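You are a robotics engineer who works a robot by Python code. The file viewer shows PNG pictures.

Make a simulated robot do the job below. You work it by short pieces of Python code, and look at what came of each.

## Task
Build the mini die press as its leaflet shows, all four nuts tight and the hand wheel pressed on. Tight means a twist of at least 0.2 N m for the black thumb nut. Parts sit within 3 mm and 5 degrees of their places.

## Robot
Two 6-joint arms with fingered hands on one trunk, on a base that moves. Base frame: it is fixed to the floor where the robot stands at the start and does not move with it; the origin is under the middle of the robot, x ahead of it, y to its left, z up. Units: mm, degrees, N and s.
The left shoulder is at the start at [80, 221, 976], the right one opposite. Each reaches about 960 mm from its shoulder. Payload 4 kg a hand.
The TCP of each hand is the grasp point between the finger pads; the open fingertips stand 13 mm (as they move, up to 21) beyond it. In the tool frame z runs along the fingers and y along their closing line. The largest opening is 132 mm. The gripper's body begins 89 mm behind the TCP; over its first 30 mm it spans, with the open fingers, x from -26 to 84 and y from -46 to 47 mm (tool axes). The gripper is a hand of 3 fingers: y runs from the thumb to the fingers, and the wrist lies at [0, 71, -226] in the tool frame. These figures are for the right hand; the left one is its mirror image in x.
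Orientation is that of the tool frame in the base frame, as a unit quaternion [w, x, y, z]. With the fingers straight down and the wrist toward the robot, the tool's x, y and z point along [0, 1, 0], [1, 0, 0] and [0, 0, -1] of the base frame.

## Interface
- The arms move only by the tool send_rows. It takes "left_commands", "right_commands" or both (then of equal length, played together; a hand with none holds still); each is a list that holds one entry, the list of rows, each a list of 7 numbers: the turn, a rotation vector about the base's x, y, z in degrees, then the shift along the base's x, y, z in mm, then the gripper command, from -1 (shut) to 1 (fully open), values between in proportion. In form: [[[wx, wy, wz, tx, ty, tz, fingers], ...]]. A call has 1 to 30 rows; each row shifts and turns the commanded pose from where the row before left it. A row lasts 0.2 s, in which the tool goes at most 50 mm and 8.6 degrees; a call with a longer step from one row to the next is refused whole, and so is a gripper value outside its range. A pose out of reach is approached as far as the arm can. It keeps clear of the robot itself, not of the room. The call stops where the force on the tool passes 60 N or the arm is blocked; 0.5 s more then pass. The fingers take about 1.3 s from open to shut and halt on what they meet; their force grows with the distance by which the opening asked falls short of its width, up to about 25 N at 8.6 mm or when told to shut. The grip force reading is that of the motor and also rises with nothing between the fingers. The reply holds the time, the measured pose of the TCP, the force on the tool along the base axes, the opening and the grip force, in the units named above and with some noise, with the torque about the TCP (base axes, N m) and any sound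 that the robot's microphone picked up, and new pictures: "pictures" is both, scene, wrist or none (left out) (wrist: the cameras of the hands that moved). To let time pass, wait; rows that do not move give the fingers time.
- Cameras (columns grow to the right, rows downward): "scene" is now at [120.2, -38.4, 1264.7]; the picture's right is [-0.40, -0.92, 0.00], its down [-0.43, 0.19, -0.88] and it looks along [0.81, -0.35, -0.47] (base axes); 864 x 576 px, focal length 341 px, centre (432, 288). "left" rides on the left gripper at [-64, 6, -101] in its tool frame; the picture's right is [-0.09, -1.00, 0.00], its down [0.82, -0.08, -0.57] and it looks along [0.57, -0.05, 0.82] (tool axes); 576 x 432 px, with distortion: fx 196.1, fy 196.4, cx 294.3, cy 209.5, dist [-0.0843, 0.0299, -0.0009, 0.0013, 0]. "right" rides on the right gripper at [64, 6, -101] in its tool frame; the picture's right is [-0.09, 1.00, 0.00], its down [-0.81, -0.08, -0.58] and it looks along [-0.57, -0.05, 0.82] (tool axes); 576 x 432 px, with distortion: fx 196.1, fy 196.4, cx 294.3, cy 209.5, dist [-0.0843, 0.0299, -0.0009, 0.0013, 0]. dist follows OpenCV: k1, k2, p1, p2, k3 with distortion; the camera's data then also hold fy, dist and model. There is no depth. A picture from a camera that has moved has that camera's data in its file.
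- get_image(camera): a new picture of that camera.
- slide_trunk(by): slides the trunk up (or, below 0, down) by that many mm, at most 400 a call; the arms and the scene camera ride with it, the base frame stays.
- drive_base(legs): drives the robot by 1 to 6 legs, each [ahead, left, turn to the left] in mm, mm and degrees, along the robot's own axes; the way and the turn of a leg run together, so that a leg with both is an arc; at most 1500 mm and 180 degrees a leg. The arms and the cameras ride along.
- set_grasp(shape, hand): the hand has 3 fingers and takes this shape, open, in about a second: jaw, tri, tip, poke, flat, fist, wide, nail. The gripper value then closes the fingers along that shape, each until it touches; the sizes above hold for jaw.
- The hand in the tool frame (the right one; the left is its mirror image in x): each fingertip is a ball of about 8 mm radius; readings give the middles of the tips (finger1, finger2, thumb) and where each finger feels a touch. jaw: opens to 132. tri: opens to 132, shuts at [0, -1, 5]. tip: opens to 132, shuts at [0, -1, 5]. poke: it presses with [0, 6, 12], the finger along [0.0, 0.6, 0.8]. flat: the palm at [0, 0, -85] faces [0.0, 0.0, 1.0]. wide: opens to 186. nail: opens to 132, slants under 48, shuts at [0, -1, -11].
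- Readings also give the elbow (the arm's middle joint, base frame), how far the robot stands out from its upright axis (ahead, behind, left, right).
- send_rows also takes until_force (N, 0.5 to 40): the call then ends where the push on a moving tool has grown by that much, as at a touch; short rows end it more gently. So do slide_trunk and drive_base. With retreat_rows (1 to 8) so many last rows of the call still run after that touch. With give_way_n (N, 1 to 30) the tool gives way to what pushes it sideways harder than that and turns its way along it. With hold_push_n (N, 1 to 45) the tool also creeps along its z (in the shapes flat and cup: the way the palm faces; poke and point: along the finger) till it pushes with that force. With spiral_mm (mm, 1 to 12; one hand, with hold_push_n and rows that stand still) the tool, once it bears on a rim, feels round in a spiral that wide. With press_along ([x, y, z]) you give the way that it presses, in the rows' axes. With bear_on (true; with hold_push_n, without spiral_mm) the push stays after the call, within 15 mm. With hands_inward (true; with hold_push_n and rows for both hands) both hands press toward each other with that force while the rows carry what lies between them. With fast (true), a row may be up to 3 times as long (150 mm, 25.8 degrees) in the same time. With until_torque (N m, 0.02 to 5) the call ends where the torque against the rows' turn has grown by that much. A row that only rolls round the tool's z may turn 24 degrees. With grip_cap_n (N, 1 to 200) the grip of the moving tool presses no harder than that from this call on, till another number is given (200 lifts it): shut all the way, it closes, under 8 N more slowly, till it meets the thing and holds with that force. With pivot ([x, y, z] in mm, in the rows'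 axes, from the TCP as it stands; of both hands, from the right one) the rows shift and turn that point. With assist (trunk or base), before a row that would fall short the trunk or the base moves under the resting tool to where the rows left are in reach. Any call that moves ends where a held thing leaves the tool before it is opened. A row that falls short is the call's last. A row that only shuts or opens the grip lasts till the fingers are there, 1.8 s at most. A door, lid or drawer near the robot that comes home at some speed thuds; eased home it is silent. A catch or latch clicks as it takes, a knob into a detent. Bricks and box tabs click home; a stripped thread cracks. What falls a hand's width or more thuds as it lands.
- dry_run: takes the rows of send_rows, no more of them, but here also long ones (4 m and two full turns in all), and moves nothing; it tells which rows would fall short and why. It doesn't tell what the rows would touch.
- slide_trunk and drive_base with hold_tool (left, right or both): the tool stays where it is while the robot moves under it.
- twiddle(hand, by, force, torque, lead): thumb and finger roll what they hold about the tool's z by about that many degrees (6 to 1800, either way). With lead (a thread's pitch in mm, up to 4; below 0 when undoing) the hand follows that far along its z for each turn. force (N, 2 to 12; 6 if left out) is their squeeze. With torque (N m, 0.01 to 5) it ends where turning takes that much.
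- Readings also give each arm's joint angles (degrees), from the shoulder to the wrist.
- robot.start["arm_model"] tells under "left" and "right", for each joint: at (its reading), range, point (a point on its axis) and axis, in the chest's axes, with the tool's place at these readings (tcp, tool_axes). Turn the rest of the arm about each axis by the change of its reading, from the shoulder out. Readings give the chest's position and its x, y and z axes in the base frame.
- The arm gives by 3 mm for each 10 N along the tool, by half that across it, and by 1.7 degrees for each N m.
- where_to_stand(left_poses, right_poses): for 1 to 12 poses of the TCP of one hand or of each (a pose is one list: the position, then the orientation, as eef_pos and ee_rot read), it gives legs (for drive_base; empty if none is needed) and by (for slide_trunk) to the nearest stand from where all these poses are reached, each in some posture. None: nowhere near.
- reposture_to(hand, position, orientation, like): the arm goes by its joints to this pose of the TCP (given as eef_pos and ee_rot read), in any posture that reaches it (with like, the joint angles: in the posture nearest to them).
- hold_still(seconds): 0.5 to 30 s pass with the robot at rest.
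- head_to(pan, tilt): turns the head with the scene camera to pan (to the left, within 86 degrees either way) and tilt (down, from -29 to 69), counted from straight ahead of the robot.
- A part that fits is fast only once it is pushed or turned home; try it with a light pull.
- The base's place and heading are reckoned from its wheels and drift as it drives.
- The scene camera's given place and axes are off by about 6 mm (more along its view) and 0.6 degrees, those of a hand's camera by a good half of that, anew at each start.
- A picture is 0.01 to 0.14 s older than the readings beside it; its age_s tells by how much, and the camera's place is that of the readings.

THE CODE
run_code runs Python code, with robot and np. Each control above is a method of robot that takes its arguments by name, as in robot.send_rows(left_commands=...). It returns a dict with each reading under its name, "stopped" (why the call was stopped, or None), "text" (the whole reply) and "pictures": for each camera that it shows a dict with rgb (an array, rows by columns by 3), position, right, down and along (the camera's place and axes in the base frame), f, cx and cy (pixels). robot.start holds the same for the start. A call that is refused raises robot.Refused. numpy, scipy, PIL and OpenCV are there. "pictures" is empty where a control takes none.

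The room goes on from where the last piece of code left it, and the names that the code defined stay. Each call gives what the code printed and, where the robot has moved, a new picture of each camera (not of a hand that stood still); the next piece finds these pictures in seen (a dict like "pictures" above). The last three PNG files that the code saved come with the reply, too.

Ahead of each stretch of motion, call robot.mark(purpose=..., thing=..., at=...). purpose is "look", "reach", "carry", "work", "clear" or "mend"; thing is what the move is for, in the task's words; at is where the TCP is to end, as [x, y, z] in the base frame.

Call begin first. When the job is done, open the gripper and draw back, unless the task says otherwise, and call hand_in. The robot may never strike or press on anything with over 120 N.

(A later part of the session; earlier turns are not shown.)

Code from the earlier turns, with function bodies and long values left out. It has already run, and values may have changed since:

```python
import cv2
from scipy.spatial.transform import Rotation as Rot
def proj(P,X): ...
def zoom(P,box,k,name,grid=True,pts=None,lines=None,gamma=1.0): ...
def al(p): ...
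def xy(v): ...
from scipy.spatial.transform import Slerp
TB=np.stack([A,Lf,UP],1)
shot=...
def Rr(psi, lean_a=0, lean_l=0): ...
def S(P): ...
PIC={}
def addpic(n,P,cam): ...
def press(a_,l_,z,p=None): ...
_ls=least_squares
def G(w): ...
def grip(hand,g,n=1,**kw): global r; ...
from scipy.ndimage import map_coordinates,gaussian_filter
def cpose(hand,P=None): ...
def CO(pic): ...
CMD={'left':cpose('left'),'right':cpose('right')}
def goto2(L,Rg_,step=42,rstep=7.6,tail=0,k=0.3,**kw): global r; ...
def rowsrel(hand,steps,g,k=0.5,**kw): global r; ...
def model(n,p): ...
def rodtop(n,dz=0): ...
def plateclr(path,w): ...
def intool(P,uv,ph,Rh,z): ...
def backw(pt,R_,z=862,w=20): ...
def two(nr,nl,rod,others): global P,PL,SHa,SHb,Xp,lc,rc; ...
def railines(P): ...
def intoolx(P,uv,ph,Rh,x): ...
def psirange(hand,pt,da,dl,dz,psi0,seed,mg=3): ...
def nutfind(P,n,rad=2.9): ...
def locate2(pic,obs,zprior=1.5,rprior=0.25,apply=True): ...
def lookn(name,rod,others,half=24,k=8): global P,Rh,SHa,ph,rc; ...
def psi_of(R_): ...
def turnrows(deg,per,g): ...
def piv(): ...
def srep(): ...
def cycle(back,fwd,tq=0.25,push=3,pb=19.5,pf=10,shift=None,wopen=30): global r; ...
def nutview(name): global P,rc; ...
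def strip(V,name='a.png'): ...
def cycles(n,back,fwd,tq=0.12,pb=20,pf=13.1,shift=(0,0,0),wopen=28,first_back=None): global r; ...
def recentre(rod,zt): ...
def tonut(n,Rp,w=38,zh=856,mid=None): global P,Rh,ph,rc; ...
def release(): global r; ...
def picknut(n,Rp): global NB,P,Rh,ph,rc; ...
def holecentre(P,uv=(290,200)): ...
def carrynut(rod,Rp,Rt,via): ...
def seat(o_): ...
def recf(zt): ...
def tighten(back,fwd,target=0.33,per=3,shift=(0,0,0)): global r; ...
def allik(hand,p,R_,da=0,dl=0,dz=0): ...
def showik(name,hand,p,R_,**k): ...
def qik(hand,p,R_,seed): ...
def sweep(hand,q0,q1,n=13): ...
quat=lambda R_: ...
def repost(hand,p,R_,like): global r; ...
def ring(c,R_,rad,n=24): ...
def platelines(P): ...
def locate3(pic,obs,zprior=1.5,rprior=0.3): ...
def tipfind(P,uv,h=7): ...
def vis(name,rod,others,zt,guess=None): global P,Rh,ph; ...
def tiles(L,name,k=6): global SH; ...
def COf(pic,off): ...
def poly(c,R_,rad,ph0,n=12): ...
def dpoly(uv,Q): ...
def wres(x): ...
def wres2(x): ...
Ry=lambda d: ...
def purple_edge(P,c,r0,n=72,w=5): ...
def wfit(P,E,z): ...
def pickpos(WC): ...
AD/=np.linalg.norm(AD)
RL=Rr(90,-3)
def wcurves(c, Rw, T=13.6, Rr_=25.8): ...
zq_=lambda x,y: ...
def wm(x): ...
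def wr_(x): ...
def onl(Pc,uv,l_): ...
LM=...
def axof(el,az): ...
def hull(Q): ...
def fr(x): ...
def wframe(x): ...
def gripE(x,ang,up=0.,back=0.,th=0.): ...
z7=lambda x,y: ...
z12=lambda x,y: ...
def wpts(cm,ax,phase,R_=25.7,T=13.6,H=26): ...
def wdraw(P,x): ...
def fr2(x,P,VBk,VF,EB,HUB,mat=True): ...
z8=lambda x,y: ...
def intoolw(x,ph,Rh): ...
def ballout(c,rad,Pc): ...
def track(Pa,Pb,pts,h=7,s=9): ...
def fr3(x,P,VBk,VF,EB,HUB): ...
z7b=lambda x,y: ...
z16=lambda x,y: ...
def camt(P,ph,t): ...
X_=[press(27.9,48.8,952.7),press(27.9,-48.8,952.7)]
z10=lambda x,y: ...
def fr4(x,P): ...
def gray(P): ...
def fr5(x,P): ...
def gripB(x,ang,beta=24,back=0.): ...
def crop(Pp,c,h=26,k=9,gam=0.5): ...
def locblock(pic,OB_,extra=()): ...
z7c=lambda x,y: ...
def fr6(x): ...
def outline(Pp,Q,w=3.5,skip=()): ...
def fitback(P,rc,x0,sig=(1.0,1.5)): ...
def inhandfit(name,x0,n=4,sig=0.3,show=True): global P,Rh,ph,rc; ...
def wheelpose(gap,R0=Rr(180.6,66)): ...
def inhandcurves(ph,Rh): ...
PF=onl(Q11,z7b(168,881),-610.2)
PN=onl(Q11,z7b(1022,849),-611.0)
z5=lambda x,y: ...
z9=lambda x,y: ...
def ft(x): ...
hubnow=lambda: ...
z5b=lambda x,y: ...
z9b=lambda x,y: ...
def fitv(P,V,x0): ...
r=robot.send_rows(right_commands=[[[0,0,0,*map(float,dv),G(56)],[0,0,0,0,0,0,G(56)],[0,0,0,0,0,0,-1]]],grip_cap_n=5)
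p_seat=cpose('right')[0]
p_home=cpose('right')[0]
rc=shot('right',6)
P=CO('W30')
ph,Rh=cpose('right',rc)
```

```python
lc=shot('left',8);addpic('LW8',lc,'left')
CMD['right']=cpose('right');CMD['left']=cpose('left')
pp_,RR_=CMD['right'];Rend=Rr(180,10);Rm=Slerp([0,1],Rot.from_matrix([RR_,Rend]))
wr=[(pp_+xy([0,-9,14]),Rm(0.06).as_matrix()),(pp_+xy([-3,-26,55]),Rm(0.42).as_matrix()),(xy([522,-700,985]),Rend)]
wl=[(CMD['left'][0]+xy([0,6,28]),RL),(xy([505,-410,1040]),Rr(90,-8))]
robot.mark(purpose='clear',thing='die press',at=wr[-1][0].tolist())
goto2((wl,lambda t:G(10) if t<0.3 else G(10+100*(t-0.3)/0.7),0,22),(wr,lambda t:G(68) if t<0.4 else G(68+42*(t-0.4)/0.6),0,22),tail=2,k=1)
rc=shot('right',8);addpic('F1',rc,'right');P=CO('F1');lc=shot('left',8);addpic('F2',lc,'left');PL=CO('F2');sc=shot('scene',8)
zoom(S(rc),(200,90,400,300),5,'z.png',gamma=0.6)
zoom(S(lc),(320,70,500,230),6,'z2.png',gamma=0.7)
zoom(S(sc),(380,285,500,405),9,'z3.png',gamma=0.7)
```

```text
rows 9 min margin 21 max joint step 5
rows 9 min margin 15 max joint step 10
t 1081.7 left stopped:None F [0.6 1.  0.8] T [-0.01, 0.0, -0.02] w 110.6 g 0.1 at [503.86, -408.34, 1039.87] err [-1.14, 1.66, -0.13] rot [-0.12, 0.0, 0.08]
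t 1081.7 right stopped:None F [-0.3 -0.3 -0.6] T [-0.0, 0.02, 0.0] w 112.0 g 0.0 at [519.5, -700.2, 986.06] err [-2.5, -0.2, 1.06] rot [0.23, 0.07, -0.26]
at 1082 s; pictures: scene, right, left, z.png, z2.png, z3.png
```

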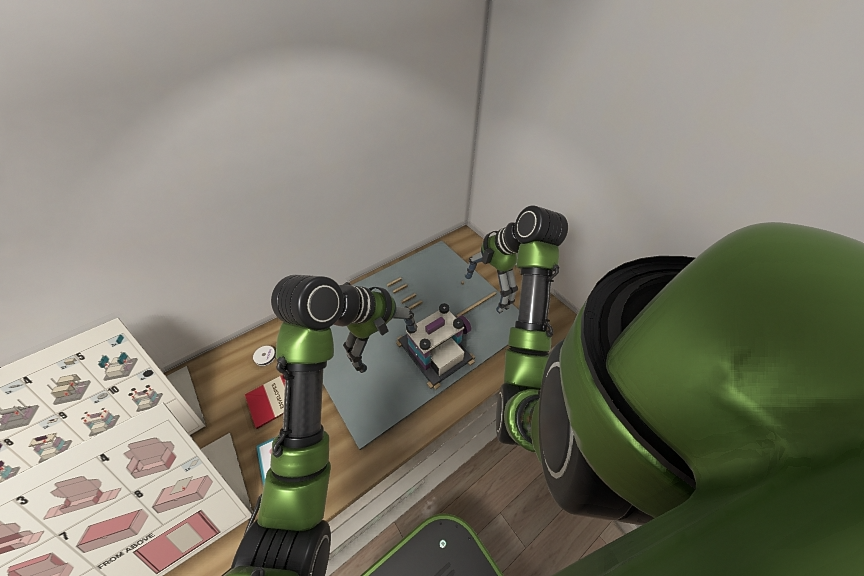

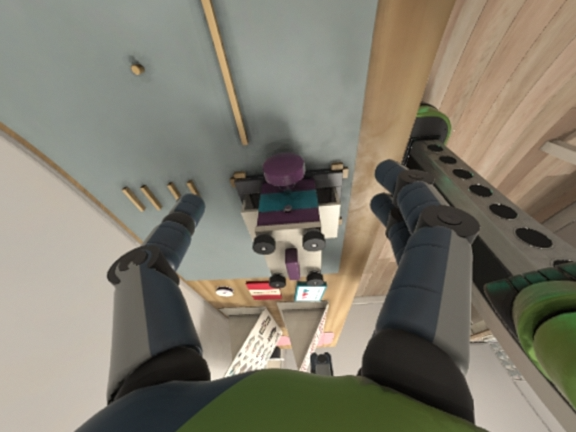

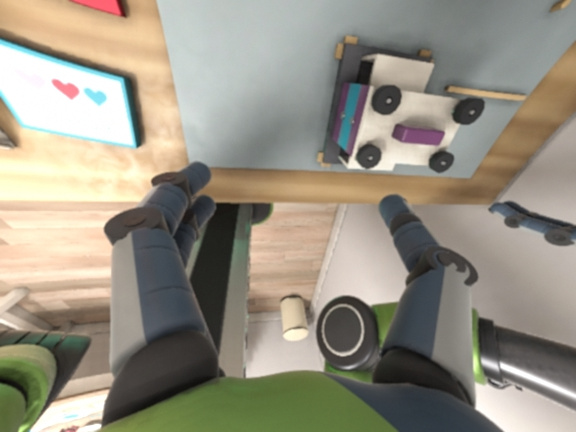

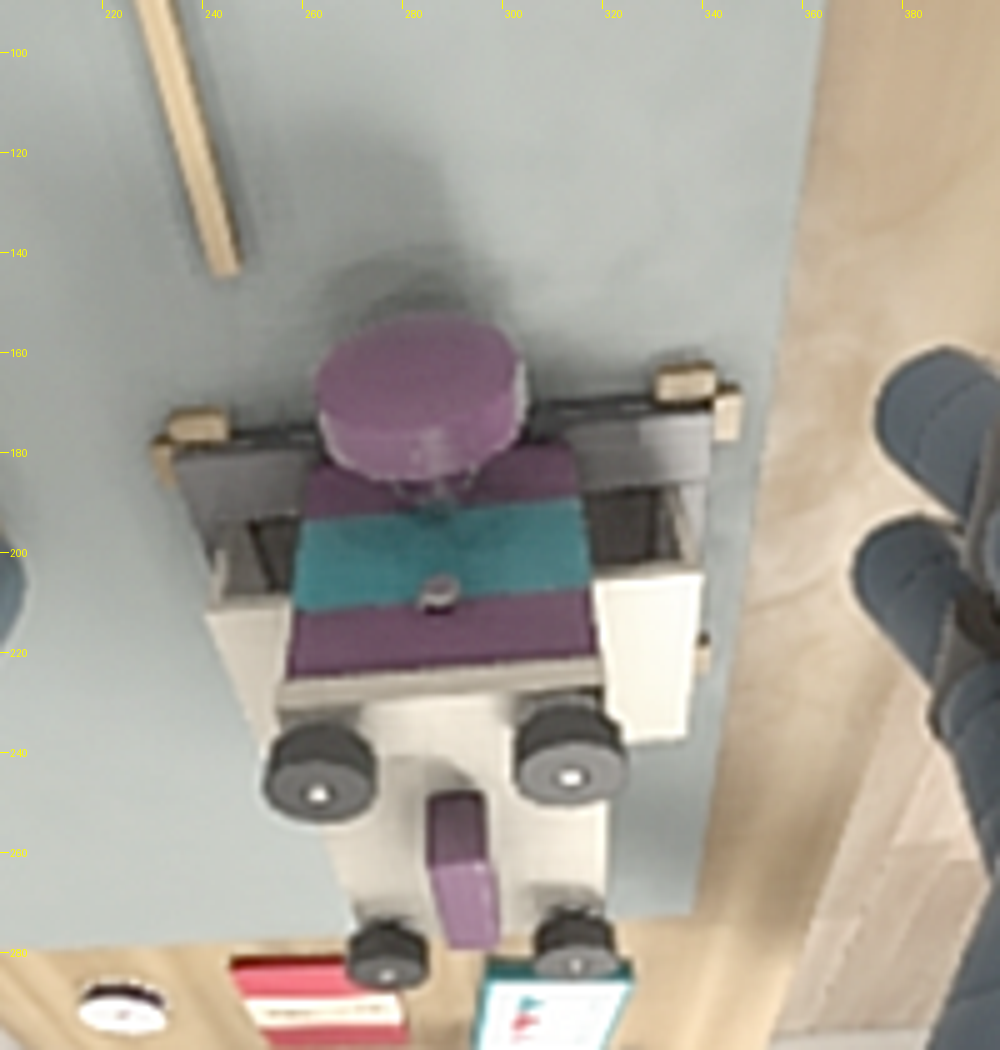

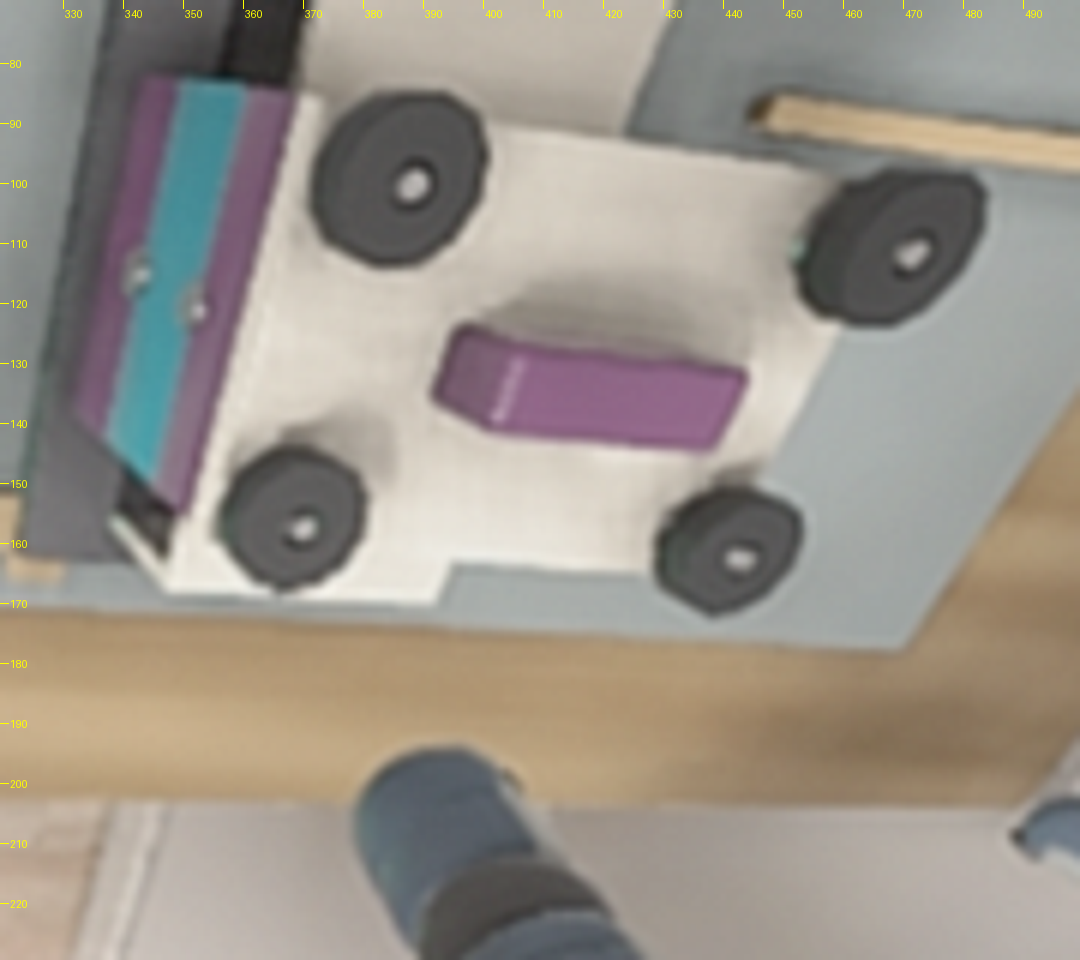

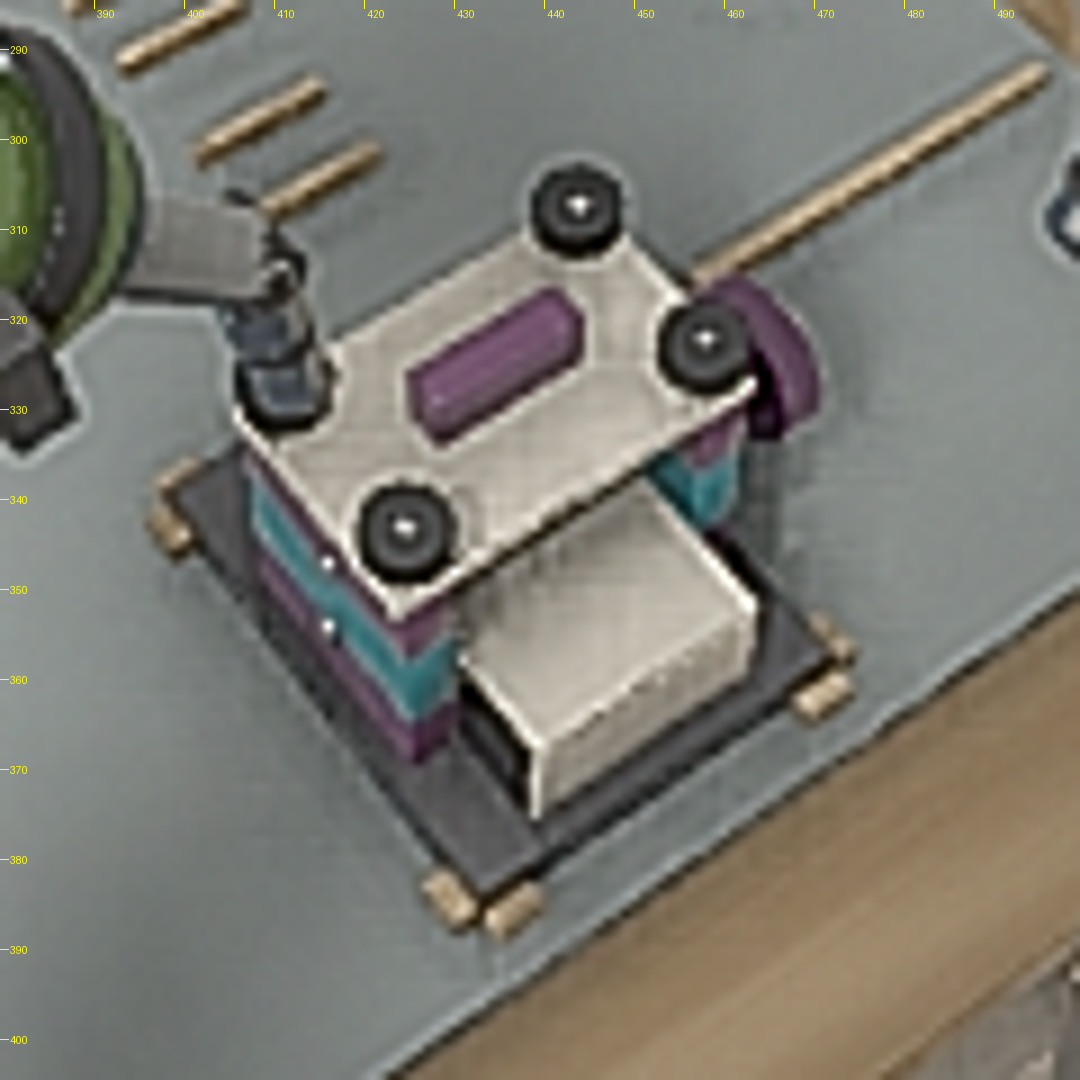

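```python
def locL(name,g=None):
    Pp=CO(name);im=PIC[name][0];php,_=cpose('left',im)
    uv=[tipfind(im,u,h=4) for u in g]
    so=_ls(lambda t:np.r_[(proj(camt(Pp,php,t)[0],[xy(v) for v in X_])-uv).ravel()/0.3,t[:3]/np.array([5,8,2]),t[3:6]/0.3],np.zeros(6));return camt(Pp,php,so.x)[0]
def nutphase(Q,im,c):
    g=cv2.GaussianBlur(im['rgb'].astype(np.float32).mean(2),(0,0),0.6);c=np.array([c[0],c[1],952.0]);ths=np.arange(0,360,2.);rs=np.arange(10.5,14.5,0.05);out=[]
    for th in ths:
        pts=proj(Q,[xy(c+[rr*np.cos(np.radians(th)),rr*np.sin(np.radians(th)),0]) for rr in rs]);v=map_coordinates(g,[pts[:,1],pts[:,0]],order=3);gr=np.gradient(v);k=gr.argmax()
        if gr[k]>0.9 and 3<k<len(rs)-4: out.append((th,rs[k]))
    o=np.array(out);t=np.radians(o[:,0]);A_=np.c_[np.ones(len(t)),np.cos(t),np.sin(t),np.cos(2*t),np.sin(2*t),np.cos(12*t),np.sin(12*t)]
    s=_ls(lambda x:A_@x-o[:,1],np.linalg.lstsq(A_,o[:,1],rcond=None)[0],loss='soft_l1',f_scale=0.1).x
    return round(np.degrees(np.arctan2(s[6],s[5]))/12%30,1),round(float(np.hypot(s[5],s[6])),2),len(t)
G_={'LW1':[(218.2,136.5),(366.5,147.5)],'LW3':[(199,138.8),(356.9,150.6)],'LW4':[(261.8,142),(409.3,155.5)],'LW6':[(255,141),(401,155)],'LW8':[(255,141),(401,155)]}
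CAM={}
for n,g in G_.items():
    CAM[n]=locL(n,g);print(n,'BL',nutphase(CAM[n],PIC[n][0],X_[0]),'BR',nutphase(CAM[n],PIC[n][0],X_[1]))
for n,f in(('LW4','z.png'),('LW8','z2.png')):
    ls_=[proj(CAM[n],[xy(press(a_,l_,z_)) for a_,l_ in((a0_,-38),(a1_,-38),(a1_,38),(a0_,38))]) for a0_,a1_,z_ in((20,69.9,875),)]
    zoom(S(PIC[n][0]),(240,35,400,145),7,f,gamma=0.7,lines=ls_)
```

```text
LW1 BL (np.float64(26.7), 0.14, 130) BR (np.float64(19.2), 0.1, 128)
LW3 BL (np.float64(26.2), 0.14, 135) BR (np.float64(20.3), 0.06, 82)
LW4 BL (np.float64(26.8), 0.11, 135) BR (np.float64(22.1), 0.03, 46)
LW6 BL (np.float64(26.3), 0.11, 132) BR (np.float64(23.1), 0.06, 42)
LW8 BL (np.float64(26.2), 0.11, 132) BR (np.float64(20.5), 0.08, 107)
at 1082 s; pictures: z.png, z2.png
```

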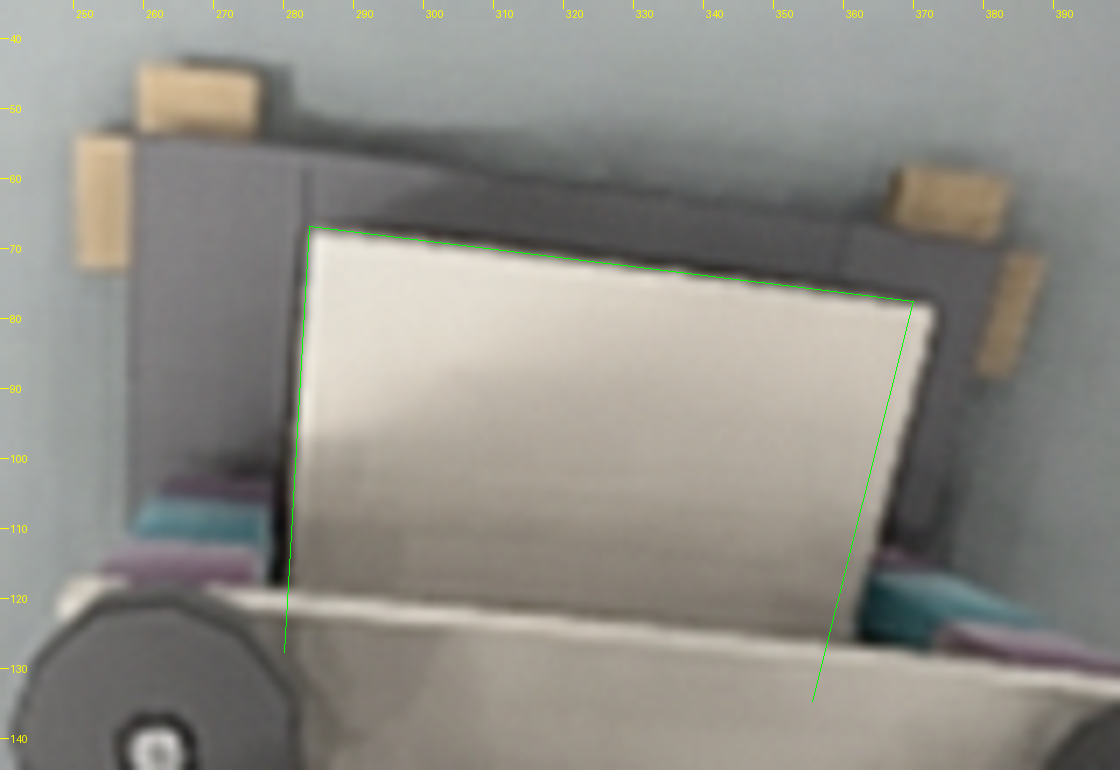

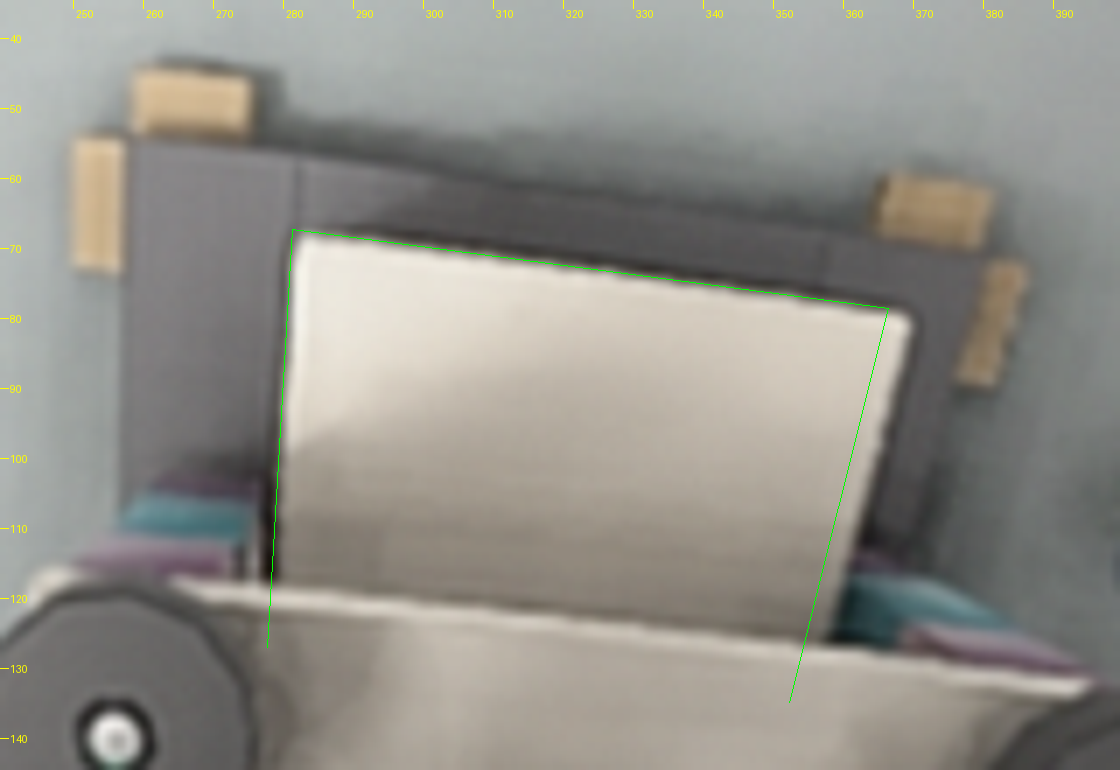

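Request:
hand_in()

```text
Handed in.
```

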